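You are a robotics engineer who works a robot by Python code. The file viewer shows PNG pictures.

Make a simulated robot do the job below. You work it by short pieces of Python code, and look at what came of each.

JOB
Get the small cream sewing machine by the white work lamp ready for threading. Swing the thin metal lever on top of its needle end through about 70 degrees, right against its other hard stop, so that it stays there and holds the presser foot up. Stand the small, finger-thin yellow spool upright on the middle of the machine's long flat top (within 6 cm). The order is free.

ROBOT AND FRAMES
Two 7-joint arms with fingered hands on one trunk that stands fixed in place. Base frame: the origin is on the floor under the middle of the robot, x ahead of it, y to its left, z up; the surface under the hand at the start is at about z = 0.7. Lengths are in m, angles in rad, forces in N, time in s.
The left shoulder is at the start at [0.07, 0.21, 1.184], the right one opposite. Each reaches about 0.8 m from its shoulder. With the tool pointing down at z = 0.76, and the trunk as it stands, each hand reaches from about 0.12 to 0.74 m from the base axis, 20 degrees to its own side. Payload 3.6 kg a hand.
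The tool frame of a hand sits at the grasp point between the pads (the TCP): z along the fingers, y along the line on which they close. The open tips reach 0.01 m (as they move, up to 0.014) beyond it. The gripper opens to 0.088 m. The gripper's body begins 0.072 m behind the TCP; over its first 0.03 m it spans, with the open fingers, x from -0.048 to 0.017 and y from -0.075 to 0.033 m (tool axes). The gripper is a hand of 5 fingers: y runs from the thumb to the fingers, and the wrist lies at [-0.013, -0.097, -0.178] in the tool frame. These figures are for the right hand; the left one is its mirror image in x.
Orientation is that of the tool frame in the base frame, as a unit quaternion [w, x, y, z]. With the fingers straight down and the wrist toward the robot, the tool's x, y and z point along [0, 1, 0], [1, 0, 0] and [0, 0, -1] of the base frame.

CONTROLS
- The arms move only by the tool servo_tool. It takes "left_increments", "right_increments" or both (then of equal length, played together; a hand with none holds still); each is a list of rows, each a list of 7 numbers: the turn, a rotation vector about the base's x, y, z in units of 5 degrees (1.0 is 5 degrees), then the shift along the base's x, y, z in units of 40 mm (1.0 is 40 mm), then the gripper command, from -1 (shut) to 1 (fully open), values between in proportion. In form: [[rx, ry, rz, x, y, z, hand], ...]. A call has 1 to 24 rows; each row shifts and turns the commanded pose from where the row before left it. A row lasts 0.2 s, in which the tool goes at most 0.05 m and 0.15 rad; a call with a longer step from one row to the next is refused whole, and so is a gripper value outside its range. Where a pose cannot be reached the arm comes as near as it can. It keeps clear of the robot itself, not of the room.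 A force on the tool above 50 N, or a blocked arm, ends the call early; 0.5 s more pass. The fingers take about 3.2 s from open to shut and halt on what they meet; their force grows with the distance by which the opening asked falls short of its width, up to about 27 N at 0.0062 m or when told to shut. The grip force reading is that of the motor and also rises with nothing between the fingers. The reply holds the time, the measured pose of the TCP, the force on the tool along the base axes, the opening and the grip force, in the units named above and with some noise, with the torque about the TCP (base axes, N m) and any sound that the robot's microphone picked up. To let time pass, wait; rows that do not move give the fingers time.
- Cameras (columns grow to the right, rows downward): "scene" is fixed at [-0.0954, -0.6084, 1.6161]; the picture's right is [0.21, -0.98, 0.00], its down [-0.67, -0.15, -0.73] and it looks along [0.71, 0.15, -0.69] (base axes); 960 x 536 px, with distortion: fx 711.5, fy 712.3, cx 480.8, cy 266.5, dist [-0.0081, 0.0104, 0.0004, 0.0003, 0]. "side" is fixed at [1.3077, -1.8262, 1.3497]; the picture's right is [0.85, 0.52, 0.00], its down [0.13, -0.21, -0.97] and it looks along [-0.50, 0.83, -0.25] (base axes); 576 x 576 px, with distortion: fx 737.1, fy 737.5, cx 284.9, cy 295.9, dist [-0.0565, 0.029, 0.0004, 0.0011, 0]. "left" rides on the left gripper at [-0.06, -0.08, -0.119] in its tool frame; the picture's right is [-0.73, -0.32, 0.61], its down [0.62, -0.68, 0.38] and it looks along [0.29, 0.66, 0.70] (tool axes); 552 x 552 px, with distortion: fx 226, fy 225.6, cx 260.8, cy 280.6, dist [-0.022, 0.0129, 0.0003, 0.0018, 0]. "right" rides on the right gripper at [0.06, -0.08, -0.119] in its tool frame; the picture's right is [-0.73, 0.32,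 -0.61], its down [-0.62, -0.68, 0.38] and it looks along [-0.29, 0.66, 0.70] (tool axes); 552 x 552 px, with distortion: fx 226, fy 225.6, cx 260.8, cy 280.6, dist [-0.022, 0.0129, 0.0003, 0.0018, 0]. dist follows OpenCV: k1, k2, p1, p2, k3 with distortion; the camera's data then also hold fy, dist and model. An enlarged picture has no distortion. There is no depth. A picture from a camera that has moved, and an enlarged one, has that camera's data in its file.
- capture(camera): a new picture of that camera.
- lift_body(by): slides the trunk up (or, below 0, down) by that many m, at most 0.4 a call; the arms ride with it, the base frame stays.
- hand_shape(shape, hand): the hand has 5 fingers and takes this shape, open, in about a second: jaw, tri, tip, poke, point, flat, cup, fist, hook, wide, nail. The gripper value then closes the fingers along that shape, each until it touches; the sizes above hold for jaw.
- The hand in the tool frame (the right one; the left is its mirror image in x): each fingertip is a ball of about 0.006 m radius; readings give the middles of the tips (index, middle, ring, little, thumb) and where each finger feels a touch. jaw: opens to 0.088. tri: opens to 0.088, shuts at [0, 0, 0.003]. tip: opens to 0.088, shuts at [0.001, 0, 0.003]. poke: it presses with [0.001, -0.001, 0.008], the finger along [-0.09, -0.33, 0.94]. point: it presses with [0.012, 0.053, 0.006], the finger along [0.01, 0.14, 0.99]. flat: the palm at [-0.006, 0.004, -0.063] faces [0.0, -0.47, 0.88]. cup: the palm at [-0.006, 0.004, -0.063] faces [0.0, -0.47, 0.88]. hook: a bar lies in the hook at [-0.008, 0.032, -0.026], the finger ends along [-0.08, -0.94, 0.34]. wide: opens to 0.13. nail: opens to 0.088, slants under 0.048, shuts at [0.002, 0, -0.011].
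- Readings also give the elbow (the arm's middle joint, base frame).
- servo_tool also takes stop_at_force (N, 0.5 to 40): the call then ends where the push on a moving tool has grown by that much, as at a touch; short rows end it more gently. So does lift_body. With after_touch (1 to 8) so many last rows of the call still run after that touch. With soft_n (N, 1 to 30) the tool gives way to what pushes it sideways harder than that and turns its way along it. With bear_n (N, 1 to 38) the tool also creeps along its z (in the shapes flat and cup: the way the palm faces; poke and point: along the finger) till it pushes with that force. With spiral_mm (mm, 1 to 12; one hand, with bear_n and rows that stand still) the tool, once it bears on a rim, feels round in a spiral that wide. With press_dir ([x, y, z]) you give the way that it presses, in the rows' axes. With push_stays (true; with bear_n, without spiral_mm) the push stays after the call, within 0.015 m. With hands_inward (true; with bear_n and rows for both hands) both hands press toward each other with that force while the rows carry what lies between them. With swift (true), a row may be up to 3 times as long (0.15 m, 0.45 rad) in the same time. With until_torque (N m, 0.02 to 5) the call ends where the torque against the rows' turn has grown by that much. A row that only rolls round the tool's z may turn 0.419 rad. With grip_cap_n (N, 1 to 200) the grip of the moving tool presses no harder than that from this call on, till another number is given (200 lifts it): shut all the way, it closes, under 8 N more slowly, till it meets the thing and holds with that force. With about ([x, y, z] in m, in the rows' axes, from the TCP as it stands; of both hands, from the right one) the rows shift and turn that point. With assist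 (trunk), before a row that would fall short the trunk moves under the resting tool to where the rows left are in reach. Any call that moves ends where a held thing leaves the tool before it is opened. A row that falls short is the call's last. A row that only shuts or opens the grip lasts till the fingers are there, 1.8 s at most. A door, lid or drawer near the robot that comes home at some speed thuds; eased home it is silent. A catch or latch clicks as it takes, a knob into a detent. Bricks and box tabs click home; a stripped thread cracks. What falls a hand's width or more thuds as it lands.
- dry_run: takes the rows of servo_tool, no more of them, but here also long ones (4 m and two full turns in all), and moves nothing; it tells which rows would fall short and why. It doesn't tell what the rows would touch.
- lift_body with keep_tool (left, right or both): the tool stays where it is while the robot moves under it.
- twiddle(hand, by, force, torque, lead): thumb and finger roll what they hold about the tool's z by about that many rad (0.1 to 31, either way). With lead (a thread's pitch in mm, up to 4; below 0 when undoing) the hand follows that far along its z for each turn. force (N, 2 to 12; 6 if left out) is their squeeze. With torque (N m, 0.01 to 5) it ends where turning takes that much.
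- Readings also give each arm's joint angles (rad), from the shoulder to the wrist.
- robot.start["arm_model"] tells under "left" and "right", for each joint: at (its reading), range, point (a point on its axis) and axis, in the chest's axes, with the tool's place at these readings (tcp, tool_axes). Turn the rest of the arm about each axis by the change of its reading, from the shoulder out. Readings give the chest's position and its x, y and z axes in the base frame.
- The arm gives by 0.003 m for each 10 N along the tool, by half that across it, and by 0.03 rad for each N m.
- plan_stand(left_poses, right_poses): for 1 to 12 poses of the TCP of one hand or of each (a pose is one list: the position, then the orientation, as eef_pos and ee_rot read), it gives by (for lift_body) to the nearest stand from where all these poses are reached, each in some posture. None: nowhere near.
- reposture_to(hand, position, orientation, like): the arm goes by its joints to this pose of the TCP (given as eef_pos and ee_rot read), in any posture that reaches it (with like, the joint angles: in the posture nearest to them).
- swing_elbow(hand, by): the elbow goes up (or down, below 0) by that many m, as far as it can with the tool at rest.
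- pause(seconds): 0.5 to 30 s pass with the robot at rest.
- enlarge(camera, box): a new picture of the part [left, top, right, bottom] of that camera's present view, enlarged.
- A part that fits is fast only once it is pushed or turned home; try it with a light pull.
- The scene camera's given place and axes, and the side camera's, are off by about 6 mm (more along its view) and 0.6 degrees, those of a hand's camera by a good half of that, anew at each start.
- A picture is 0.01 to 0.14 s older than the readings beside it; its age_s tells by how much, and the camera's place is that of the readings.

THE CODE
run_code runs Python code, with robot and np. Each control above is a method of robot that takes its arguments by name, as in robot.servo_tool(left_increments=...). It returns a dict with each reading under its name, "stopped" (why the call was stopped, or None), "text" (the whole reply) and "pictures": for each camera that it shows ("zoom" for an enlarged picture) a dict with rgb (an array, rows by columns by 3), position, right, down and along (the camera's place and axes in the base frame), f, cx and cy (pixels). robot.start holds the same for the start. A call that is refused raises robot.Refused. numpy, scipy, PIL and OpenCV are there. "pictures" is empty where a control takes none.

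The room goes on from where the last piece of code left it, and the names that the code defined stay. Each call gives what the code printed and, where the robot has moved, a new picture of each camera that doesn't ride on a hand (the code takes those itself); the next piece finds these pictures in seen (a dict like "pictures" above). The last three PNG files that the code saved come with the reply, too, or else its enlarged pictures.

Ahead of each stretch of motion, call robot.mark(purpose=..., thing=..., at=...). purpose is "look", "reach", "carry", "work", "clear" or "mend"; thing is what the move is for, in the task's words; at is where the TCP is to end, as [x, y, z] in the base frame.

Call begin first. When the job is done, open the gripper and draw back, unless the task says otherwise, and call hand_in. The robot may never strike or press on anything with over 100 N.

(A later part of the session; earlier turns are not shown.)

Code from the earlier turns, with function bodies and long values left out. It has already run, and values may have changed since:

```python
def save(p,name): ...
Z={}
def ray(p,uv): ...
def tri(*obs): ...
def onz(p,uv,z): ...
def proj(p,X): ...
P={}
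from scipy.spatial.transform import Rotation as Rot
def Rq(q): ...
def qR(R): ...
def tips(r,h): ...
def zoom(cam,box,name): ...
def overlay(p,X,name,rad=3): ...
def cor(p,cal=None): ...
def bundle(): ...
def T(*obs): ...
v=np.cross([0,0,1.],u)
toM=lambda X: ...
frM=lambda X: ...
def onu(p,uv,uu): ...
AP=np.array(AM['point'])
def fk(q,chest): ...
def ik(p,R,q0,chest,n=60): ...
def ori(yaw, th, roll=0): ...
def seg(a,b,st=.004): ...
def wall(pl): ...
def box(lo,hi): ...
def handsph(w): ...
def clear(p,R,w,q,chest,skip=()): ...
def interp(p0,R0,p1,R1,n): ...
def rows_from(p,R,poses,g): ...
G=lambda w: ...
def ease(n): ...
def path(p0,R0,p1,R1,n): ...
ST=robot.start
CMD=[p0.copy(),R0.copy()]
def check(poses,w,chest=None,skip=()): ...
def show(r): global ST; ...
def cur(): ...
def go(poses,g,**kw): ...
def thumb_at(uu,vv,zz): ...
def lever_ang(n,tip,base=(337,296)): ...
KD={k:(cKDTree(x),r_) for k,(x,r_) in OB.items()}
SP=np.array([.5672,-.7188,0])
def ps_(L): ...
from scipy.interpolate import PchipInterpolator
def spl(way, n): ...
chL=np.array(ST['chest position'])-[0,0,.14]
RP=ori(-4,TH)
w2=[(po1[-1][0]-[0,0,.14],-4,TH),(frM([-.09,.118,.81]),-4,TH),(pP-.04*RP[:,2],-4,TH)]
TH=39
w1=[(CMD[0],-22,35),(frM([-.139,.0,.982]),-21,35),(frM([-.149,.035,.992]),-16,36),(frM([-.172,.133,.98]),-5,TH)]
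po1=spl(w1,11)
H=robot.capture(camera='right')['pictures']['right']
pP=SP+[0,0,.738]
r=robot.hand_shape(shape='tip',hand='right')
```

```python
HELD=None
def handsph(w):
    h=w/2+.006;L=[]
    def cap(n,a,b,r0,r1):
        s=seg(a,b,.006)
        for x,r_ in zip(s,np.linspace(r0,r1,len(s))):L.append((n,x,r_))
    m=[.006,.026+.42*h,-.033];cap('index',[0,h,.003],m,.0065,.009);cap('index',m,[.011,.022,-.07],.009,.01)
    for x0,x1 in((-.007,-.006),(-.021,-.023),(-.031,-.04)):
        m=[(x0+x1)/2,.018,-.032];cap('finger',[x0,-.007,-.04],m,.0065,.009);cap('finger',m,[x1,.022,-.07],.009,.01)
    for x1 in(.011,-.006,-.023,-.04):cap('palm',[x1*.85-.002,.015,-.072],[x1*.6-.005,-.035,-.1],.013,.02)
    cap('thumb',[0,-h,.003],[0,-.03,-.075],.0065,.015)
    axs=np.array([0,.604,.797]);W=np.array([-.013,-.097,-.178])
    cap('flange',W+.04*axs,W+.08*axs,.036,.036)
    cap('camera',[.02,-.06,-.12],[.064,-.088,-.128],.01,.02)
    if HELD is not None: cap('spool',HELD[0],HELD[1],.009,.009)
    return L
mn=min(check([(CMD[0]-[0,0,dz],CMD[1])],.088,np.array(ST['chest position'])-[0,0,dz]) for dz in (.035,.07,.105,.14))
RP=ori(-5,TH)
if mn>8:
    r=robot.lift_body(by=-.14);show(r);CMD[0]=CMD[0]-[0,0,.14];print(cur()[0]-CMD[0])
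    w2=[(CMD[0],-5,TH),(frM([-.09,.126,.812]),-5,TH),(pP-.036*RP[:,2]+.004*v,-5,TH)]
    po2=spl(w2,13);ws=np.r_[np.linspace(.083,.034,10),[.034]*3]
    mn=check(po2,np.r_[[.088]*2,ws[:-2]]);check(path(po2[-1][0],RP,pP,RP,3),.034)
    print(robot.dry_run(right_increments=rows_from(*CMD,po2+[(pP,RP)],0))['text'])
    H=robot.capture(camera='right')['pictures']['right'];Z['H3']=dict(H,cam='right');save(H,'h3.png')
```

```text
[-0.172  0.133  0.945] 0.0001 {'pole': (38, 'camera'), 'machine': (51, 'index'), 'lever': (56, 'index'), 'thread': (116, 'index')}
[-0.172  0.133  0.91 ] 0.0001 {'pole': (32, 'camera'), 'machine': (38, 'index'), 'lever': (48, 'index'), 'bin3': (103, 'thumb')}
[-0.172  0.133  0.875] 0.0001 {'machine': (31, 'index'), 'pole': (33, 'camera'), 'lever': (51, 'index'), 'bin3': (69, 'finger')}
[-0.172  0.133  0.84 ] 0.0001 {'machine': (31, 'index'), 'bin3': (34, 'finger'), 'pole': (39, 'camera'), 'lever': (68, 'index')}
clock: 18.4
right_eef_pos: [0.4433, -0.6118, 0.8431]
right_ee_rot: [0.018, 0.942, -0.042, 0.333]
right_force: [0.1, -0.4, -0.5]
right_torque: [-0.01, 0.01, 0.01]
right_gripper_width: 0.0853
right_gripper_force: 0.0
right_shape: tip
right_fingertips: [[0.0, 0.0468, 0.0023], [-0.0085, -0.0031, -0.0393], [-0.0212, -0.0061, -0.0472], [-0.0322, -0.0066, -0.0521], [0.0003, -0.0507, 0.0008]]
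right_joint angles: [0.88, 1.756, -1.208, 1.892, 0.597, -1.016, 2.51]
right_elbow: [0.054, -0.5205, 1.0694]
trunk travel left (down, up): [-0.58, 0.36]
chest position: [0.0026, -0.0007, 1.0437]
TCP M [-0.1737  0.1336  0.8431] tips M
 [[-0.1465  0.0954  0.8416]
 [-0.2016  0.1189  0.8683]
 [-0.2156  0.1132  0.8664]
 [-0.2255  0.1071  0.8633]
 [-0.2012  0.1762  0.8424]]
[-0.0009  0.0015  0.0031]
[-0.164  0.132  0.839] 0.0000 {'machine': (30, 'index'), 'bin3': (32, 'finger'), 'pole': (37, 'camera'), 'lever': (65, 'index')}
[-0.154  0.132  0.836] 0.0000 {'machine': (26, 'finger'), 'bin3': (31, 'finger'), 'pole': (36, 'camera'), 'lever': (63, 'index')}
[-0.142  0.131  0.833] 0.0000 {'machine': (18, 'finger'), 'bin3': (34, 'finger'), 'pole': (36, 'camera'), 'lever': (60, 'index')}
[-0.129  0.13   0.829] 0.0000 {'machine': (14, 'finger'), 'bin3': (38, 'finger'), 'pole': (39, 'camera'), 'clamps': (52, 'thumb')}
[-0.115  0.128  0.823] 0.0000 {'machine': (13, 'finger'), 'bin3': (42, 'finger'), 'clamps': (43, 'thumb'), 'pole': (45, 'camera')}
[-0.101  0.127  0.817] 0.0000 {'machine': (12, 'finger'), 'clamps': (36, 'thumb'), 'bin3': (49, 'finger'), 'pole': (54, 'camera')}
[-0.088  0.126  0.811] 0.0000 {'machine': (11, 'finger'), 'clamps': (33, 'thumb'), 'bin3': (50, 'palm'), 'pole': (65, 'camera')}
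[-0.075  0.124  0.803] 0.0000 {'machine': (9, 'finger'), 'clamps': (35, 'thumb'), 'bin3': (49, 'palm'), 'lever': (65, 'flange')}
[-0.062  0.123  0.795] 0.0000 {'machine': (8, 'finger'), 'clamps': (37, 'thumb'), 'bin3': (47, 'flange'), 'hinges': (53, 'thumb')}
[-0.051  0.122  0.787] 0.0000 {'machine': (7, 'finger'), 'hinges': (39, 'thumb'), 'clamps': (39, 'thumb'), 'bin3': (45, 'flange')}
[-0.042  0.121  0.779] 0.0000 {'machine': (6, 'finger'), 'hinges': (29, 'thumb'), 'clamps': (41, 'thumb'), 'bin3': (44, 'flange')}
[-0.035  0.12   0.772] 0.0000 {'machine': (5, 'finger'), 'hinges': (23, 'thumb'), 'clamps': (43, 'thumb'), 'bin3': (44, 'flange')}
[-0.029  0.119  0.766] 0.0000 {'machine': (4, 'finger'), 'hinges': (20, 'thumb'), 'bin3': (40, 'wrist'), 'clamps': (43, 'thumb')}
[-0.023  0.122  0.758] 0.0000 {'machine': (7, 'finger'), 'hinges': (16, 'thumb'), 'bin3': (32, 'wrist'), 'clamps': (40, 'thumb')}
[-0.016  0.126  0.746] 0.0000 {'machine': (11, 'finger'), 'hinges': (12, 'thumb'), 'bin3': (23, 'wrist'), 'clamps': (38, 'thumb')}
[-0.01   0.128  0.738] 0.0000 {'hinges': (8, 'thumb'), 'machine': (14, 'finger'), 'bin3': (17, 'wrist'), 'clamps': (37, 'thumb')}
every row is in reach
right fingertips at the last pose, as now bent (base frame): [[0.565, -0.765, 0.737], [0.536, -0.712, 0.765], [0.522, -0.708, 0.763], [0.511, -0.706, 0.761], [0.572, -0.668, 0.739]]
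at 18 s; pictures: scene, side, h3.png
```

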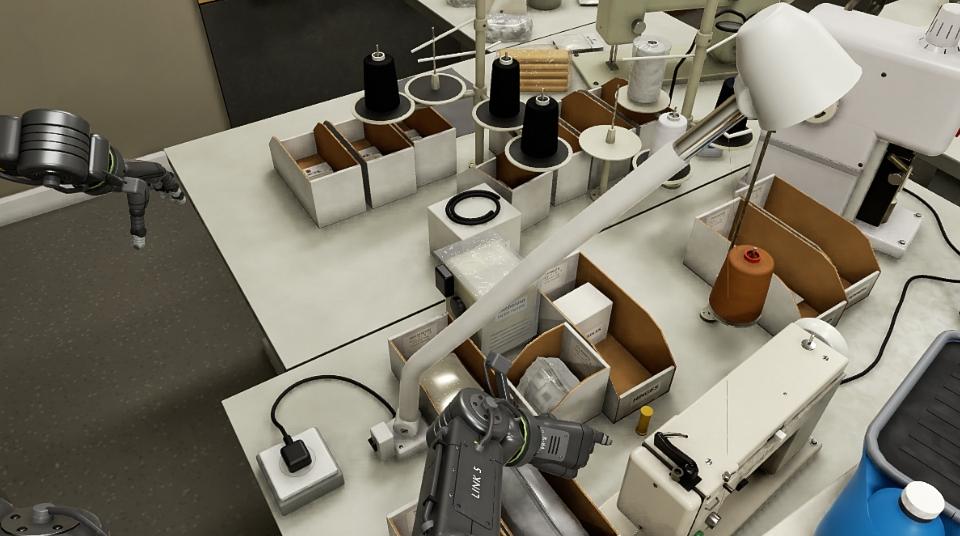

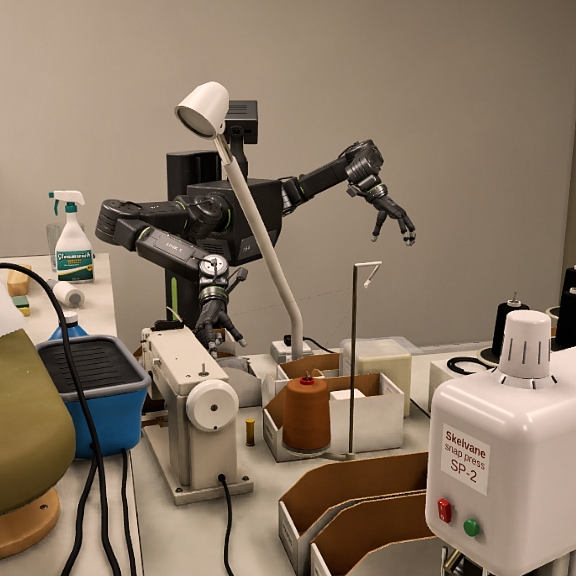

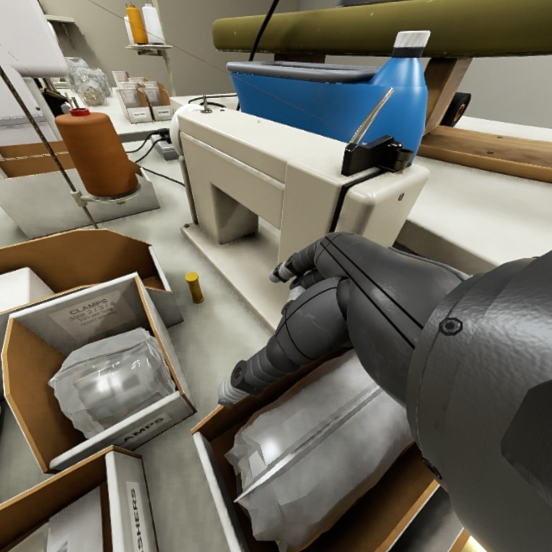

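```python
YP=-9;RP=ori(YP,TH)
w2=[(CMD[0],-5,TH),(frM([-.09,.133,.812]),-7,TH),(pP-.036*RP[:,2]+.007*v,YP,TH)]
po2=spl(w2,13);ws=np.r_[np.linspace(.083,.034,10),[.034]*3]
mn=check(po2,np.r_[[.088]*2,ws[:-2]]);check(path(po2[-1][0],RP,pP,RP,3),.034)
if mn>=8:
    r=go(po2,[G(w) for w in ws])
    H=robot.capture(camera='right')['pictures']['right'];Z['H4']=dict(H,cam='right');save(H,'h4.png')
    uv=proj(cor('H4'),P['spooltop'])[0]
    zoom('right',[uv[0]-50,uv[1]-60,uv[0]+70,uv[1]+60],'z1')
    zoom('side',[195,365,285,455],'z2')
    for n in('z1','z2'):print(proj(cor(n),np.array([P['spooltop'],P['spoolbot']])),proj(cor(n),tips(ST,'right')[[0,4]]))
```

```text
[-0.164  0.133  0.839] 0.0000 {'machine': (31, 'index'), 'bin3': (32, 'finger'), 'pole': (36, 'camera'), 'lever': (66, 'index')}
[-0.154  0.134  0.836] 0.0000 {'machine': (28, 'finger'), 'bin3': (31, 'finger'), 'pole': (33, 'camera'), 'lever': (65, 'index')}
[-0.142  0.134  0.833] 0.0000 {'machine': (22, 'finger'), 'pole': (32, 'camera'), 'bin3': (33, 'finger'), 'clamps': (61, 'thumb')}
[-0.129  0.134  0.829] 0.0000 {'machine': (20, 'finger'), 'pole': (34, 'camera'), 'bin3': (37, 'finger'), 'clamps': (49, 'thumb')}
[-0.115  0.134  0.823] 0.0000 {'machine': (20, 'finger'), 'clamps': (38, 'thumb'), 'pole': (40, 'camera'), 'bin3': (41, 'finger')}
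[-0.101  0.134  0.817] 0.0000 {'machine': (20, 'finger'), 'clamps': (29, 'thumb'), 'bin3': (48, 'finger'), 'pole': (49, 'camera')}
[-0.088  0.133  0.811] 0.0000 {'machine': (20, 'finger'), 'clamps': (25, 'thumb'), 'bin3': (50, 'palm'), 'pole': (57, 'wrist')}
[-0.075  0.132  0.803] 0.0000 {'machine': (19, 'finger'), 'clamps': (27, 'thumb'), 'bin3': (48, 'palm'), 'pole': (60, 'wrist')}
[-0.063  0.13   0.795] 0.0000 {'machine': (18, 'finger'), 'clamps': (29, 'thumb'), 'bin3': (46, 'flange'), 'hinges': (50, 'thumb')}
[-0.052  0.128  0.787] 0.0000 {'machine': (16, 'finger'), 'clamps': (32, 'thumb'), 'hinges': (36, 'thumb'), 'bin3': (44, 'flange')}
[-0.043  0.127  0.779] 0.0000 {'machine': (15, 'finger'), 'hinges': (25, 'thumb'), 'clamps': (34, 'thumb'), 'bin3': (43, 'flange')}
[-0.035  0.125  0.772] 0.0000 {'machine': (13, 'finger'), 'hinges': (19, 'thumb'), 'clamps': (37, 'thumb'), 'bin3': (42, 'flange')}
[-0.03   0.124  0.766] 0.0000 {'machine': (12, 'finger'), 'hinges': (16, 'thumb'), 'clamps': (38, 'thumb'), 'bin3': (41, 'wrist')}
[-0.024  0.125  0.758] 0.0001 {'hinges': (12, 'thumb'), 'machine': (14, 'finger'), 'bin3': (34, 'wrist'), 'clamps': (37, 'thumb')}
[-0.016  0.127  0.746] 0.0000 {'hinges': (9, 'thumb'), 'machine': (16, 'finger'), 'bin3': (25, 'wrist'), 'clamps': (35, 'flange')}
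[-0.01   0.128  0.738] 0.0000 {'hinges': (8, 'thumb'), 'machine': (15, 'finger'), 'bin3': (20, 'wrist'), 'clamps': (31, 'flange')}
clock: 21.5
right_eef_pos: [0.5477, -0.7079, 0.766]
right_ee_rot: [0.025, 0.94, -0.075, 0.331]
right_force: [-0.5, 0.4, 0.2]
right_torque: [-0.02, -0.01, 0.04]
right_gripper_width: 0.0321
right_gripper_force: 0.1
right_shape: tip
right_fingertips: [[0.0002, 0.0228, 0.0032], [-0.0073, -0.0026, -0.0395], [-0.0209, -0.0052, -0.0463], [-0.0322, -0.0066, -0.0521], [0.0001, -0.0233, 0.003]]
right_joint angles: [0.92, 1.236, -1.134, 1.011, 0.618, -0.789, 2.18]
right_elbow: [0.1743, -0.4918, 0.9772]
right joints allow a turn about the tool's z of: [0.698, -0.873]
trunk travel left (down, up): [-0.58, 0.36]
chest position: [0.0024, -0.0027, 1.0434]
TCP M [-0.0321  0.1243  0.766 ] tips M
 [[-0.0189  0.1056  0.7636]
 [-0.0598  0.1114  0.7922]
 [-0.074   0.1063  0.789 ]
 [-0.0854  0.1013  0.7865]
 [-0.042   0.1455  0.7638]]
stopped None err [-0.0015  0.0019  0.    ] [ 0.0032  0.0033 -0.0012]
[[233.287  278.5336]
 [246.5245 416.2559]] [[364.6145 199.144 ]
 [265.7145 439.0162]]
[[353.0595 351.6306]
 [355.4698 508.9912]] [[273.3207 316.3598]
 [374.8753 269.0884]]
at 22 s; pictures: scene, side, h4.png, z1.png, z2.png
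```

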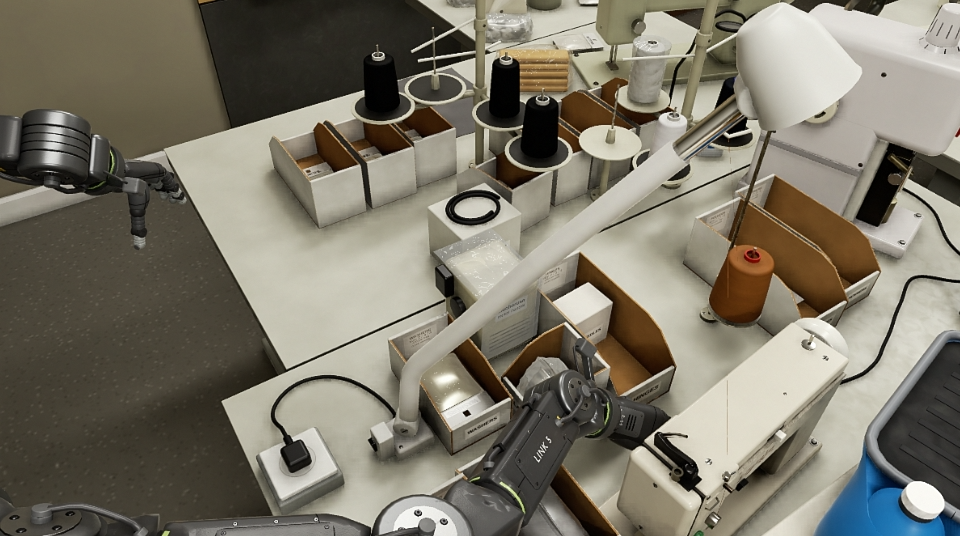

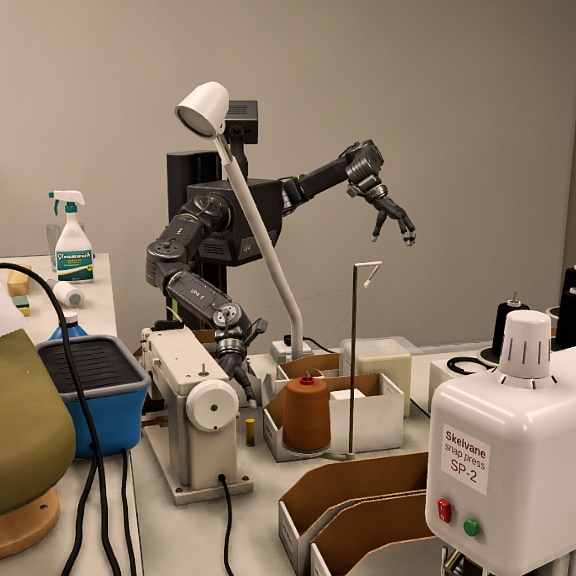

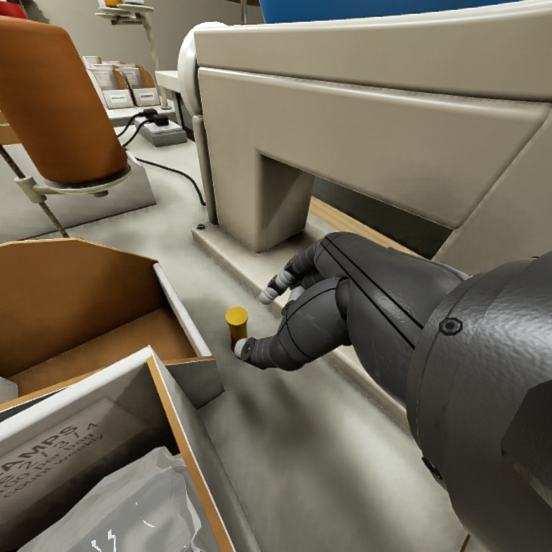

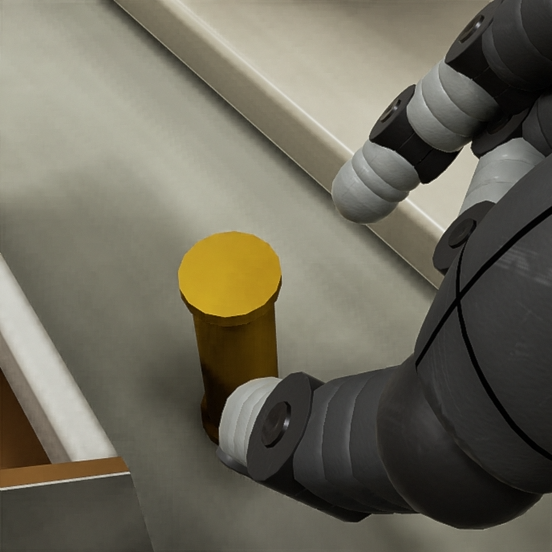

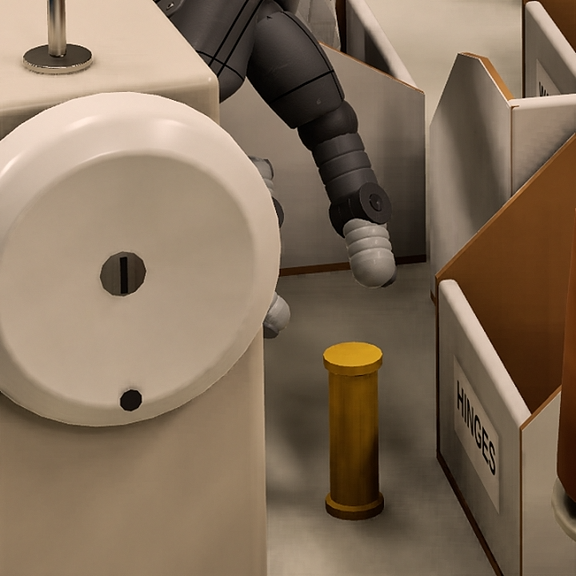

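```python
X,er=T(('z1',(230,274)),('z2',(353,354)));print(X,er,P['spooltop'])
gp=np.r_[(X[:2]+SP[:2])/2,.738]
mid=tips(ST,'right')[[0,4]].mean(0)
r=go(path(CMD[0],CMD[1],CMD[0]+gp-mid,RP,6),G(.034))
mid=tips(ST,'right')[[0,4]].mean(0);print('mid-gp',mid-gp)
zoom('right',[200,260,320,380],'z3');zoom('side',[195,365,285,455],'z4')
```

```text
[ 0.5677 -0.7195  0.7519] [0.0001 0.0001] [ 0.567  -0.7185  0.752 ]
clock: 23.3
right_eef_pos: [0.5659, -0.7201, 0.7422]
right_ee_rot: [0.025, 0.94, -0.076, 0.331]
right_force: [-0.1, -0.4, 0.5]
right_torque: [0.0, 0.0, 0.01]
right_gripper_width: 0.0327
right_gripper_force: 0.1
right_shape: tip
right_fingertips: [[0.0002, 0.0228, 0.0032], [-0.0073, -0.0026, -0.0395], [-0.0209, -0.0052, -0.0463], [-0.0322, -0.0066, -0.0521], [0.0001, -0.0233, 0.003]]
right_joint angles: [0.955, 1.084, -1.127, 0.737, 0.634, -0.682, 2.07]
right_elbow: [0.2143, -0.468, 0.9597]
right joints allow a turn about the tool's z of: [0.349, -0.873]
trunk travel left (down, up): [-0.58, 0.36]
chest position: [0.0023, -0.0026, 1.0434]
TCP M [-0.0103  0.1263  0.7422] tips M
 [[ 0.0029  0.1075  0.7398]
 [-0.038   0.1134  0.7684]
 [-0.0522  0.1083  0.7652]
 [-0.0637  0.1033  0.7627]
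 [-0.0201  0.1475  0.74  ]]
stopped None err [-0.001   0.0009  0.0019] [ 0.0039  0.0032 -0.0031]
mid-gp [ 0.0005 -0.001   0.0019]
at 23 s; pictures: scene, side, z3.png, z4.png
```

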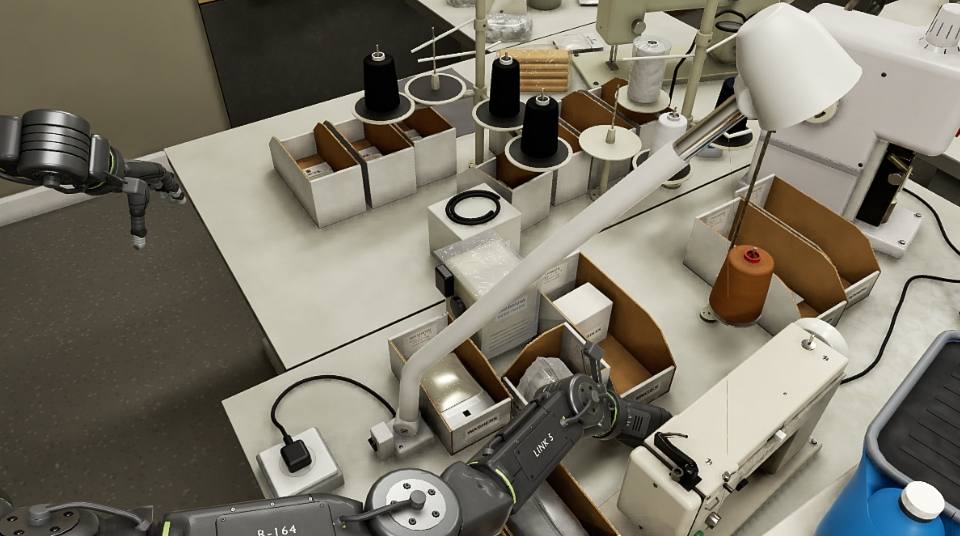

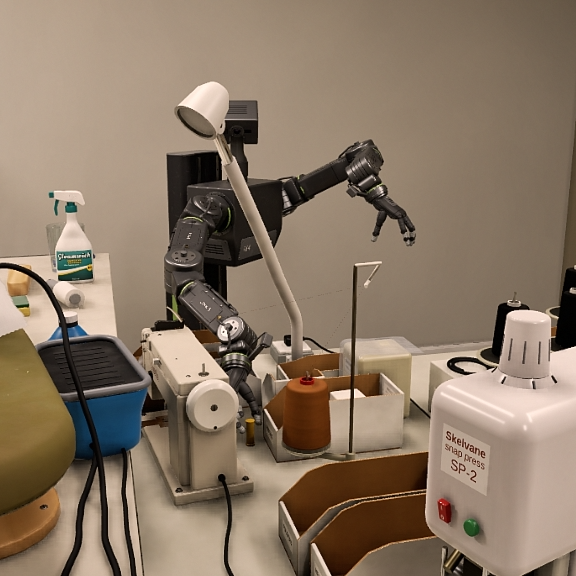

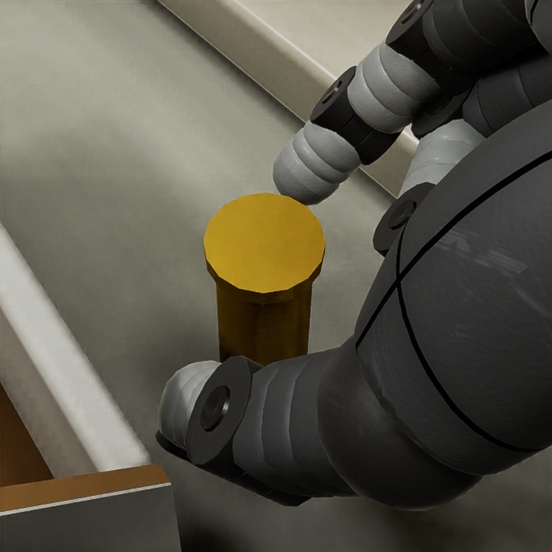

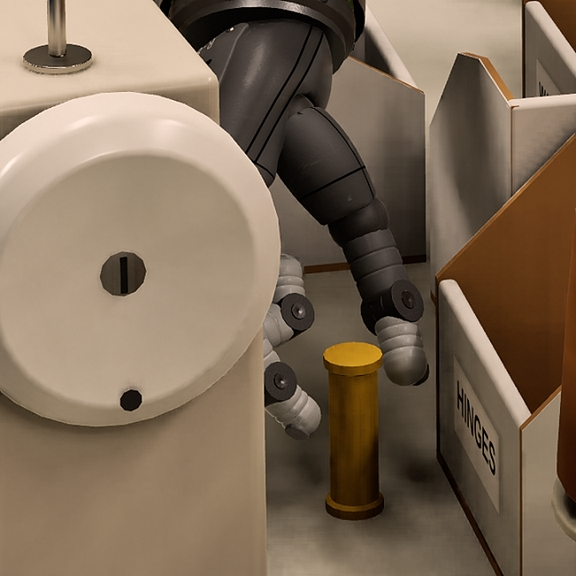

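```python
r=go([(CMD[0].copy(),RP)]*2,-1,grip_cap_n=4)
zoom('right',[200,260,320,380],'z5');zoom('side',[195,365,285,455],'z6')
```

```text
clock: 25.1
right_eef_pos: [0.5659, -0.7203, 0.7421]
right_ee_rot: [0.026, 0.94, -0.076, 0.331]
right_force: [0.0, -0.7, -0.6]
right_mean force: [0.19, 0.1, -0.16]
right_torque: [-0.03, -0.01, -0.01]
right_gripper_width: 0.0097
right_gripper_force: 3.9
right_shape: tip
right_fingertips: [[0.0011, 0.0119, 0.0038], [-0.0079, -0.0028, -0.0445], [-0.021, -0.006, -0.0513], [-0.0306, -0.006, -0.0557], [0.0009, -0.0117, 0.0017]]
right_touch: [[-0.0001, 0.009, 0.0037], -, -, -, [-0.0009, -0.0065, 0.0014]]
right_joint angles: [0.955, 1.084, -1.127, 0.737, 0.632, -0.682, 2.07]
right_elbow: [0.2143, -0.468, 0.9597]
right joints allow a turn about the tool's z of: [0.349, -0.873]
trunk travel left (down, up): [-0.58, 0.36]
chest position: [0.0024, -0.0027, 1.0434]
TCP M [-0.0101  0.1261  0.7421] tips M
 [[-0.0014  0.1174  0.7398]
 [-0.0411  0.1116  0.7718]
 [-0.0552  0.1073  0.7689]
 [-0.0641  0.1022  0.7664]
 [-0.0144  0.1371  0.7414]]
stopped None err [-0.001   0.0007  0.0018] [ 0.002   0.0034 -0.0038]
at 25 s; pictures: scene, side, z5.png, z6.png
```

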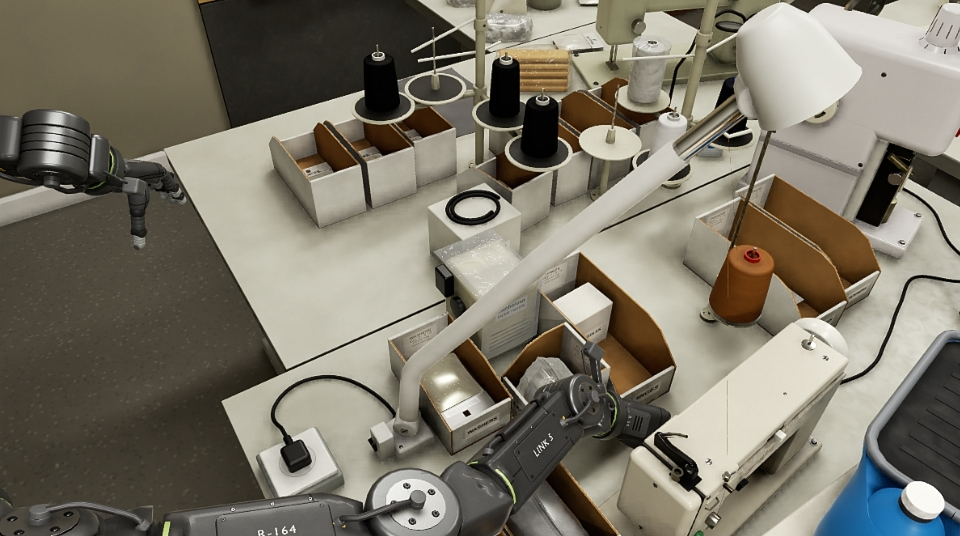

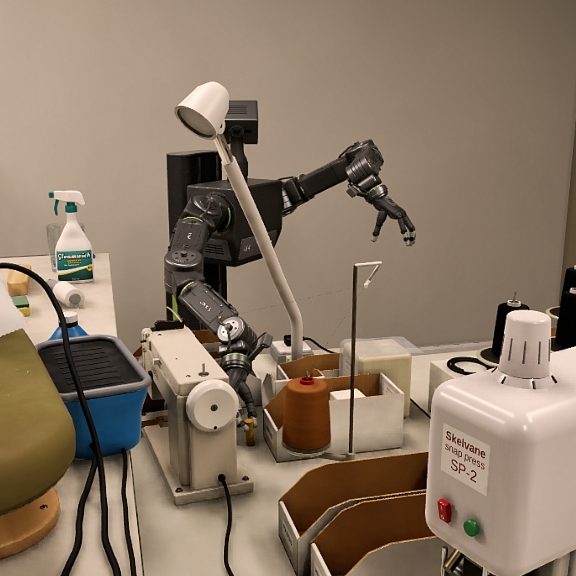

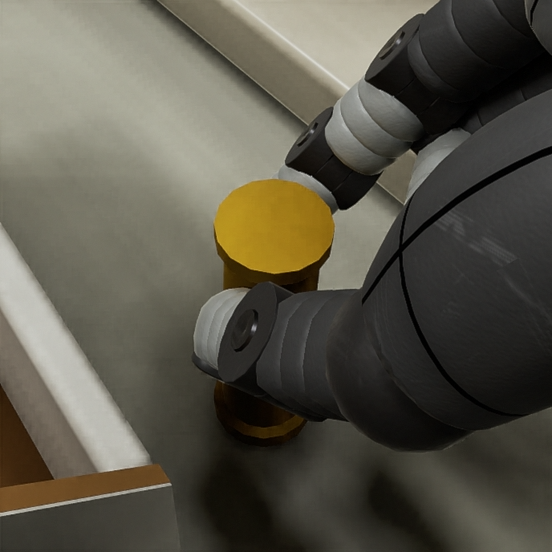

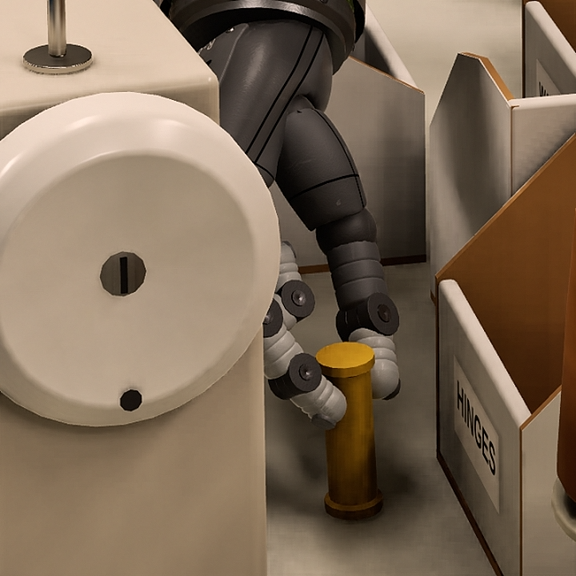

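```python
from scipy.optimize import minimize
pc,Rc=cur()
top,e1=T(('z5',(274,226)),('z6',(345,354)));bot,e2=T(('z5',(260,407)),('z6',(354,507)))
ax_=(top-bot)/np.linalg.norm(top-bot);print(top,bot,e1,e2,ax_)
HELD=[Rc.T@(top-pc-.006*ax_),Rc.T@(bot-pc+.006*ax_)]
HS=handsph(.011)+[('wrist',np.array([-.013,-.097,-.178]),.056)]
HX=np.array([l[1] for l in HS]);HR=np.array([l[2] for l in HS])
def cl(p,R):
    X=p+HX@R.T;return {k:(kd.query(X)[0]-HR-r_).min() for k,(kd,r_) in KD.items()}
tgt=np.array([-.008,-.006])
def mk(x,n=24):
    W=[(CMD[0],YP,TH),(CMD[0]+[-.002,.002,.03],YP,TH)]+[(frM(w_[:3]/100),w_[3]*5,TH) for w_ in x.reshape(-1,4)]+[(frM([tgt[0],tgt[1],.98]),-20,TH)]
    return spl(W,n)
want={'pole':.035,'machine':.018,'thread':.014,'lever':.025,'clamps':.02,'bin3':.015}
def cost(x):
    po=mk(x,30);c_=0
    for p_,R_ in po:
        d_=cl(p_,R_);c_+=sum(max(0,want[k]-d_[k])**2 for k in want)*300
    X=np.array([p_ for p_,_ in po]);yw=np.r_[YP,x[3::4]*5,-20]
    return c_+np.linalg.norm(np.diff(X,axis=0),axis=1).sum()+abs(np.diff(yw)).sum()*.001+30*(np.diff(X,2,axis=0)**2).sum()
x0=np.array([-7,12.2,86,-2, -11,10,94.5,-2.4, -9,5,99.5,-3, -4.5,1,100.5,-3.6])
s=minimize(cost,x0,method='L-BFGS-B',options=dict(maxiter=14,eps=.02));print(s.x.reshape(-1,4),s.fun)
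po3=mk(s.x,24);check(po3,.011)
print(robot.dry_run(right_increments=rows_from(*CMD,po3,-1))['text'])
```

```text
[ 0.5665 -0.7215  0.7523] [ 0.5676 -0.7186  0.7005] [0.0004 0.0004] [0.0008 0.0008] [-0.0212 -0.0565  0.9982]
[[ -9.4356  15.1031  83.2427   1.8684]
 [-15.0118  13.3422  92.4706   3.2974]
 [-11.1205   4.1699  99.4132  -0.0813]
 [ -4.9658   0.3832  99.9451  -3.6176]] 0.5915872132303753
[-0.009  0.126  0.753] 0.0001 {'machine': (15, 'finger'), 'hinges': (19, 'thumb'), 'bin3': (33, 'wrist'), 'clamps': (35, 'flange')}
[-0.011  0.126  0.766] 0.0000 {'machine': (15, 'finger'), 'hinges': (18, 'thumb'), 'clamps': (40, 'flange'), 'bin3': (45, 'wrist')}
[-0.015  0.127  0.778] 0.0000 {'machine': (16, 'finger'), 'hinges': (21, 'thumb'), 'clamps': (44, 'thumb'), 'bin3': (56, 'wrist')}
[-0.025  0.131  0.789] 0.0000 {'machine': (18, 'finger'), 'hinges': (21, 'spool'), 'clamps': (41, 'thumb'), 'bin3': (62, 'flange')}
[-0.042  0.138  0.8  ] 0.0000 {'hinges': (18, 'spool'), 'machine': (21, 'finger'), 'clamps': (35, 'thumb'), 'bin3': (60, 'flange')}
[-0.063  0.145  0.81 ] 0.0000 {'machine': (24, 'finger'), 'hinges': (31, 'spool'), 'clamps': (31, 'thumb'), 'bin3': (61, 'flange')}
[-0.084  0.15   0.823] 0.0000 {'machine': (26, 'finger'), 'clamps': (29, 'thumb'), 'pole': (50, 'camera'), 'hinges': (52, 'spool')}
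[-0.099  0.15   0.838] 0.0000 {'machine': (24, 'finger'), 'clamps': (34, 'spool'), 'pole': (38, 'camera'), 'lever': (61, 'palm')}
[-0.113  0.148  0.858] 0.0000 {'machine': (20, 'finger'), 'pole': (30, 'camera'), 'clamps': (42, 'spool'), 'lever': (47, 'palm')}
[-0.128  0.144  0.88 ] 0.0000 {'machine': (15, 'finger'), 'pole': (31, 'camera'), 'lever': (34, 'finger'), 'clamps': (60, 'spool')}
[-0.14   0.139  0.903] 0.0000 {'machine': (20, 'finger'), 'lever': (31, 'finger'), 'pole': (38, 'camera'), 'bin3': (75, 'spool')}
[-0.15   0.134  0.923] 0.0000 {'machine': (30, 'finger'), 'lever': (39, 'finger'), 'pole': (47, 'camera'), 'bin3': (87, 'spool')}
[-0.152  0.124  0.941] 0.0000 {'machine': (33, 'finger'), 'lever': (42, 'finger'), 'pole': (54, 'camera'), 'bin3': (103, 'spool')}
[-0.147  0.106  0.959] 0.0000 {'machine': (30, 'finger'), 'lever': (38, 'finger'), 'pole': (58, 'camera'), 'thread': (104, 'index')}
[-0.137  0.084  0.975] 0.0000 {'lever': (30, 'finger'), 'machine': (37, 'finger'), 'pole': (60, 'camera'), 'thread': (94, 'finger')}
[-0.125  0.061  0.988] 0.0000 {'lever': (23, 'finger'), 'machine': (29, 'spool'), 'pole': (60, 'camera'), 'thread': (81, 'spool')}
[-0.112  0.043  0.994] 0.0000 {'lever': (26, 'finger'), 'machine': (31, 'spool'), 'pole': (59, 'camera'), 'thread': (60, 'spool')}
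[-0.097  0.029  0.996] 0.0000 {'lever': (33, 'finger'), 'thread': (42, 'spool'), 'machine': (42, 'spool'), 'pole': (54, 'camera')}
[-0.078  0.017  0.998] 0.0000 {'thread': (24, 'spool'), 'lever': (42, 'finger'), 'machine': (44, 'spool'), 'pole': (49, 'camera')}
[-0.06   0.008  0.999] 0.0000 {'thread': (13, 'spool'), 'machine': (45, 'spool'), 'pole': (50, 'camera'), 'lever': (52, 'finger')}
[-0.044  0.002  0.999] 0.0001 {'thread': (12, 'spool'), 'machine': (44, 'spool'), 'pole': (56, 'camera'), 'lever': (62, 'finger')}
[-0.031 -0.002  0.994] 0.0001 {'thread': (16, 'spool'), 'machine': (39, 'spool'), 'pole': (57, 'wrist'), 'lever': (69, 'finger')}
[-0.018 -0.005  0.987] 0.0001 {'thread': (23, 'spool'), 'machine': (32, 'spool'), 'pole': (56, 'wrist'), 'lever': (69, 'palm')}
[-0.008 -0.006  0.98 ] 0.0000 {'machine': (25, 'spool'), 'thread': (31, 'spool'), 'pole': (58, 'wrist'), 'lever': (68, 'palm')}
every row is in reach
right fingertips at the last pose, as now bent (base frame): [[0.483, -0.835, 0.979], [0.454, -0.809, 1.012], [0.44, -0.801, 1.008], [0.431, -0.797, 1.006], [0.489, -0.813, 0.98]]
at 25 s; pictures: scene, side
```

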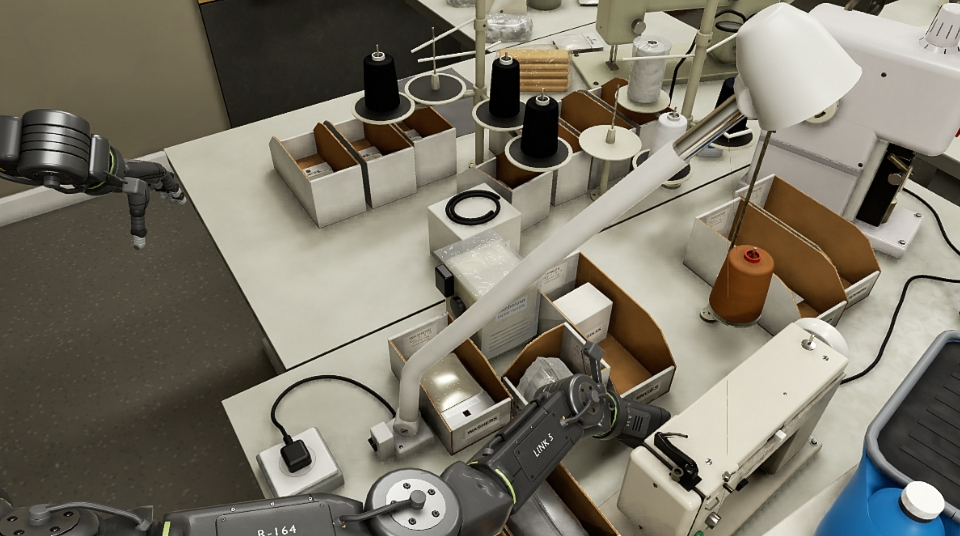

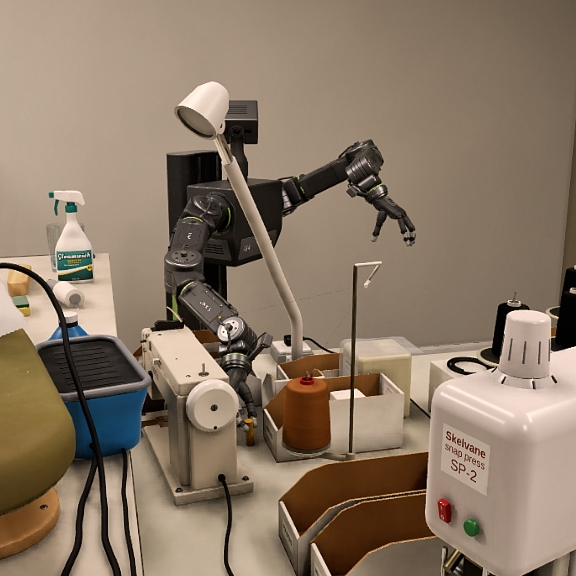

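```python
x1=np.array([-9.8,14.6,82.8,-.2, -15.8,13.4,92,.6, -11.5,4.5,99.7,-1.4, -4.8,.3,100.3,-3.4])
po3=mk(x1,24);mn=check(po3,.011)
if mn>=12:
    robot.mark(purpose='carry',thing='yellow spool',at=frM([tgt[0],tgt[1],.953]).tolist())
    r=go(po3,-1)
    H=robot.capture(camera='right')['pictures']['right'];Z['H5']=dict(H,cam='right')
    zoom('right',[200,260,320,380],'z7')
    uv=proj(cor('D'),cur()[0]-[0,0,.03])[0];zoom('side',[uv[0]-45,uv[1]-45,uv[0]+45,uv[1]+45],'z8')
    uv=proj(cor('S'),cur()[0]-[0,0,.03])[0];zoom('scene',[uv[0]-80,uv[1]-50,uv[0]+80,uv[1]+50],'z9')
```

```text
[-0.009  0.126  0.753] 0.0001 {'machine': (15, 'finger'), 'hinges': (19, 'thumb'), 'bin3': (33, 'wrist'), 'clamps': (35, 'flange')}
[-0.011  0.126  0.767] 0.0000 {'machine': (15, 'finger'), 'hinges': (19, 'thumb'), 'clamps': (40, 'flange'), 'bin3': (46, 'wrist')}
[-0.015  0.127  0.778] 0.0000 {'machine': (16, 'finger'), 'hinges': (21, 'thumb'), 'clamps': (44, 'thumb'), 'bin3': (56, 'wrist')}
[-0.027  0.131  0.789] 0.0000 {'machine': (18, 'finger'), 'hinges': (22, 'spool'), 'clamps': (41, 'thumb'), 'bin3': (61, 'flange')}
[-0.045  0.136  0.799] 0.0000 {'hinges': (21, 'spool'), 'machine': (22, 'finger'), 'clamps': (37, 'thumb'), 'bin3': (58, 'flange')}
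[-0.068  0.142  0.809] 0.0000 {'machine': (26, 'finger'), 'clamps': (34, 'thumb'), 'hinges': (36, 'spool'), 'bin3': (56, 'palm')}
[-0.089  0.146  0.821] 0.0000 {'machine': (28, 'finger'), 'clamps': (33, 'thumb'), 'pole': (47, 'camera'), 'hinges': (57, 'spool')}
[-0.106  0.146  0.836] 0.0000 {'machine': (27, 'finger'), 'pole': (31, 'camera'), 'clamps': (40, 'spool'), 'bin3': (58, 'finger')}
[-0.122  0.144  0.856] 0.0000 {'pole': (20, 'camera'), 'machine': (24, 'finger'), 'clamps': (48, 'spool'), 'lever': (54, 'finger')}
[-0.138  0.141  0.879] 0.0000 {'pole': (18, 'camera'), 'machine': (20, 'finger'), 'lever': (50, 'finger'), 'bin3': (60, 'spool')}
[-0.151  0.138  0.902] 0.0000 {'pole': (25, 'camera'), 'machine': (26, 'finger'), 'lever': (54, 'finger'), 'bin3': (68, 'spool')}
[-0.159  0.133  0.922] 0.0000 {'pole': (34, 'camera'), 'machine': (34, 'finger'), 'lever': (58, 'finger'), 'bin3': (83, 'spool')}
[-0.159  0.123  0.942] 0.0000 {'machine': (38, 'finger'), 'pole': (41, 'camera'), 'lever': (55, 'finger'), 'bin3': (102, 'spool')}
[-0.152  0.104  0.962] 0.0000 {'machine': (40, 'finger'), 'pole': (45, 'camera'), 'lever': (48, 'finger'), 'thread': (111, 'index')}
[-0.14   0.082  0.979] 0.0000 {'lever': (39, 'finger'), 'machine': (42, 'spool'), 'pole': (46, 'camera'), 'thread': (100, 'index')}
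[-0.127  0.061  0.991] 0.0000 {'machine': (30, 'spool'), 'lever': (30, 'finger'), 'pole': (47, 'camera'), 'thread': (82, 'spool')}
[-0.114  0.043  0.997] 0.0000 {'lever': (29, 'finger'), 'machine': (32, 'spool'), 'pole': (47, 'camera'), 'thread': (63, 'spool')}
[-0.097  0.029  1.   ] 0.0000 {'lever': (34, 'finger'), 'thread': (44, 'spool'), 'machine': (45, 'spool'), 'pole': (46, 'camera')}
[-0.078  0.017  1.002] 0.0001 {'thread': (26, 'spool'), 'lever': (45, 'finger'), 'pole': (46, 'camera'), 'machine': (47, 'spool')}
[-0.059  0.008  1.003] 0.0000 {'thread': (16, 'spool'), 'machine': (48, 'spool'), 'pole': (49, 'camera'), 'lever': (56, 'finger')}
[-0.044  0.001  1.003] 0.0001 {'thread': (15, 'spool'), 'machine': (48, 'spool'), 'pole': (55, 'camera'), 'lever': (65, 'finger')}
[-0.03  -0.003  0.997] 0.0001 {'thread': (18, 'spool'), 'machine': (42, 'spool'), 'pole': (58, 'wrist'), 'lever': (72, 'finger')}
[-0.018 -0.005  0.988] 0.0001 {'thread': (23, 'spool'), 'machine': (34, 'spool'), 'pole': (57, 'wrist'), 'lever': (70, 'palm')}
[-0.008 -0.006  0.98 ] 0.0000 {'machine': (25, 'spool'), 'thread': (31, 'spool'), 'pole': (58, 'wrist'), 'lever': (68, 'palm')}
clock: 30.8
right_eef_pos: [0.4846, -0.8231, 0.9821]
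right_ee_rot: [0.058, 0.928, -0.163, 0.329]
right_force: [0.1, -1.0, 0.3]
right_torque: [0.0, -0.05, -0.04]
right_gripper_width: 0.0096
right_gripper_force: 3.7
right_shape: tip
right_fingertips: [[0.0011, 0.0119, 0.0038], [-0.0076, -0.0027, -0.0446], [-0.0209, -0.005, -0.0516], [-0.0296, -0.0061, -0.0574], [-0.0003, -0.0102, 0.0019]]
right_touch: [[0.0, 0.0087, 0.0032], -, -, -, [-0.0003, -0.0057, 0.0034]]
right_joint angles: [1.337, 1.208, -0.667, 0.661, 0.494, -1.112, 1.497]
right_elbow: [0.1991, -0.4931, 1.0373]
right joints allow a turn about the tool's z of: [0.175, -0.873]
trunk travel left (down, up): [-0.58, 0.36]
chest position: [0.0022, -0.0029, 1.0433]
TCP M [-0.0089 -0.005   0.9821] tips M
 [[-0.002  -0.0152  0.9798]
 [-0.0419 -0.0134  1.0119]
 [-0.0566 -0.0161  1.009 ]
 [-0.0668 -0.0184  1.008 ]
 [-0.0113  0.005   0.9804]]
stopped None err [-0.      0.0014  0.0021] [-0.0006 -0.0006  0.0012]
at 31 s; pictures: scene, side, z7.png, z8.png, z9.png
```

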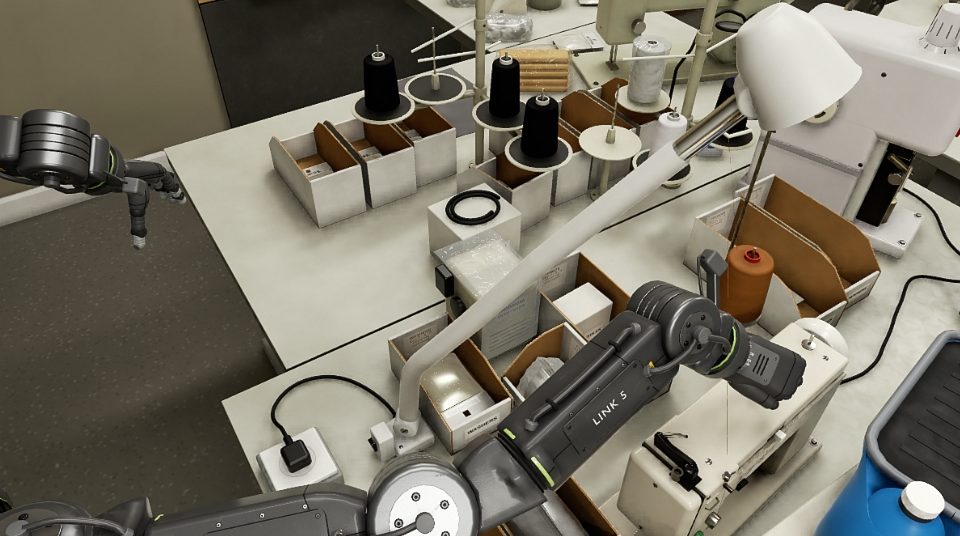

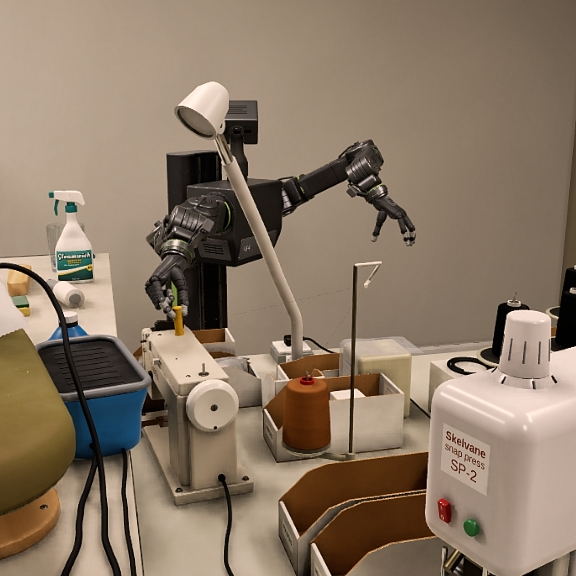

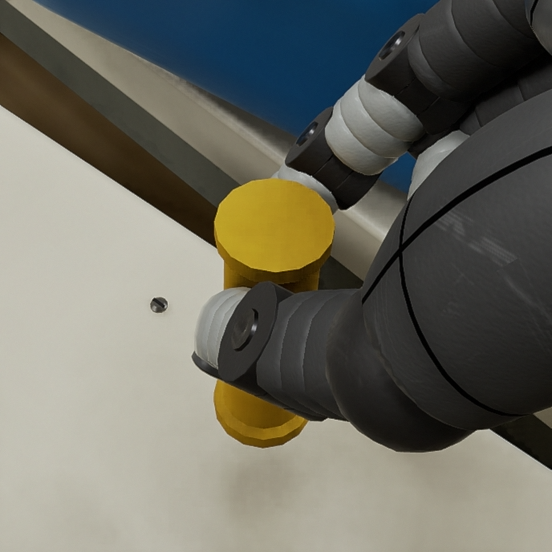

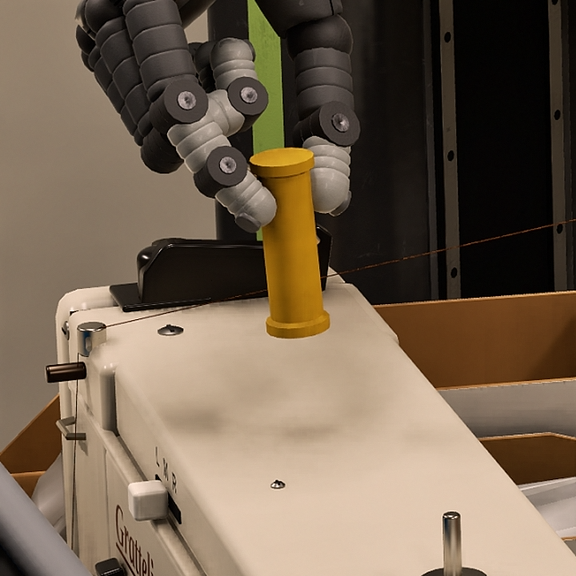

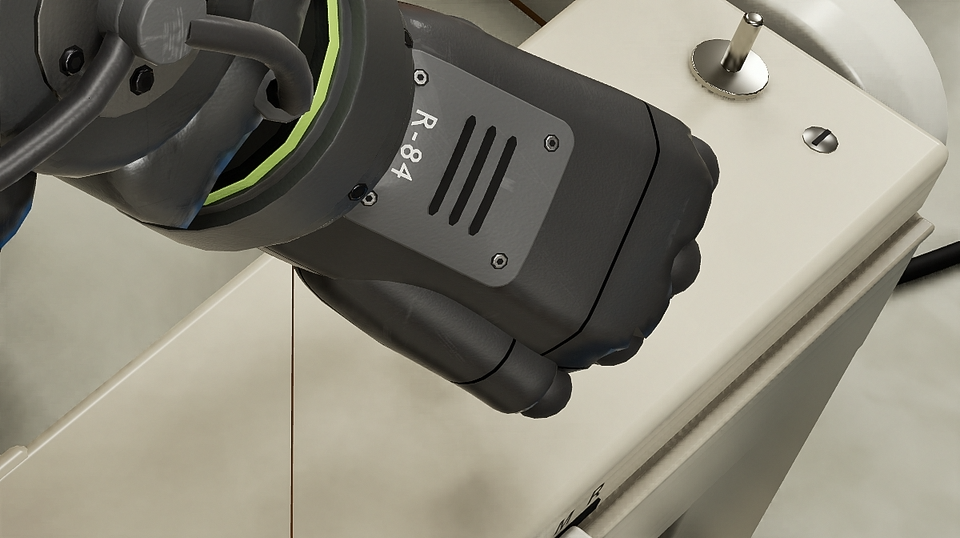

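```python
pc,Rc=cur()
top,e1=T(('z7',(274,226)),('z8',(281.5,157)));bot,e2=T(('z7',(260,409)),('z8',(298.5,328)))
ax_=(top-bot)/np.linalg.norm(top-bot);print(toM(top),toM(bot),e1,e2,ax_)
dR=Rot.from_rotvec(np.cross(ax_,[0,0,1.])).as_matrix();RS=dR@CMD[1]
goal=frM([-.005,-.005,.913])
pS=goal-dR@(bot-pc)+(CMD[0]-pc)
po4=path(CMD[0],CMD[1],pS,RS,6)+[(pS-[0,0,.0008*i],RS) for i in range(1,8)]
check([po4[5],po4[-1]],.036,skip=('machine',))
print(np.linalg.norm(pS+RS@[-.013,-.097,-.178]-ST['chest position']-AP[1]))
if np.degrees(np.arccos(ax_[2]))<6 and abs(bot[2]-.94)<.004:
    r=go(po4,-1,stop_at_force=1.5)
    zoom('right',[200,260,320,380],'za')
    uv=proj(cor('D'),cur()[0]-[0,0,.02])[0];zoom('side',[uv[0]-40,uv[1]-40,uv[0]+40,uv[1]+40],'zb')
```

```text
[-0.0084 -0.0072  0.9926] [-0.0091 -0.0036  0.9414] [0. 0.] [0.0005 0.0005] [-0.034  -0.0627  0.9975]
[-0.004 -0.005  0.952] 0.0000 {'thread': (8, 'thumb'), 'lever': (44, 'palm'), 'pole': (66, 'wrist'), 'bin3': (149, 'upper')}
[-0.004 -0.005  0.946] 0.0000 {'thread': (6, 'thumb'), 'lever': (40, 'palm'), 'pole': (69, 'wrist'), 'bin3': (147, 'upper')}
0.5841599782118645
clock: 33.9
right_eef_pos: [0.487, -0.8236, 0.9498]
right_ee_rot: [0.089, 0.931, -0.153, 0.318]
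right_force: [0.1, 0.2, 1.7]
right_torque: [0.02, 0.0, 0.03]
right_gripper_width: 0.0097
right_gripper_force: 3.7
right_shape: tip
right_fingertips: [[0.0011, 0.0119, 0.0038], [-0.0076, -0.0027, -0.0446], [-0.0209, -0.005, -0.0516], [-0.0296, -0.0061, -0.0574], [0.0011, -0.0096, 0.0016]]
right_touch: [[0.0, 0.0093, 0.0026], -, -, -, [0.0002, -0.0064, 0.0024]]
right_joint angles: [1.194, 1.229, -0.677, 0.719, 0.487, -1.052, 1.592]
right_elbow: [0.19, -0.4912, 1.0227]
right joints allow a turn about the tool's z of: [0.175, -0.873]
trunk travel left (down, up): [-0.58, 0.36]
chest position: [0.002, -0.0026, 1.0433]
stopped in row 13 (right hand): the force on the tool changed by as much as was asked; the commanded pose now lies on the row's line, as far along as the tool got
TCP M [-0.0067 -0.0038  0.9498] tips M
 [[ 0.0002 -0.0142  0.9483]
 [-0.0401 -0.0102  0.9798]
 [-0.0548 -0.013   0.9768]
 [-0.065  -0.0154  0.9759]
 [-0.008   0.0058  0.9486]]
stopped stopped in row 13 (right hand): the force on the tool changed by as much as was asked; the commanded pose now lies on the row's line, as far along as the tool got err [-0.0013  0.002   0.0038] [ 0.0019 -0.0009 -0.0009]
at 34 s; pictures: scene, side, za.png, zb.png
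```

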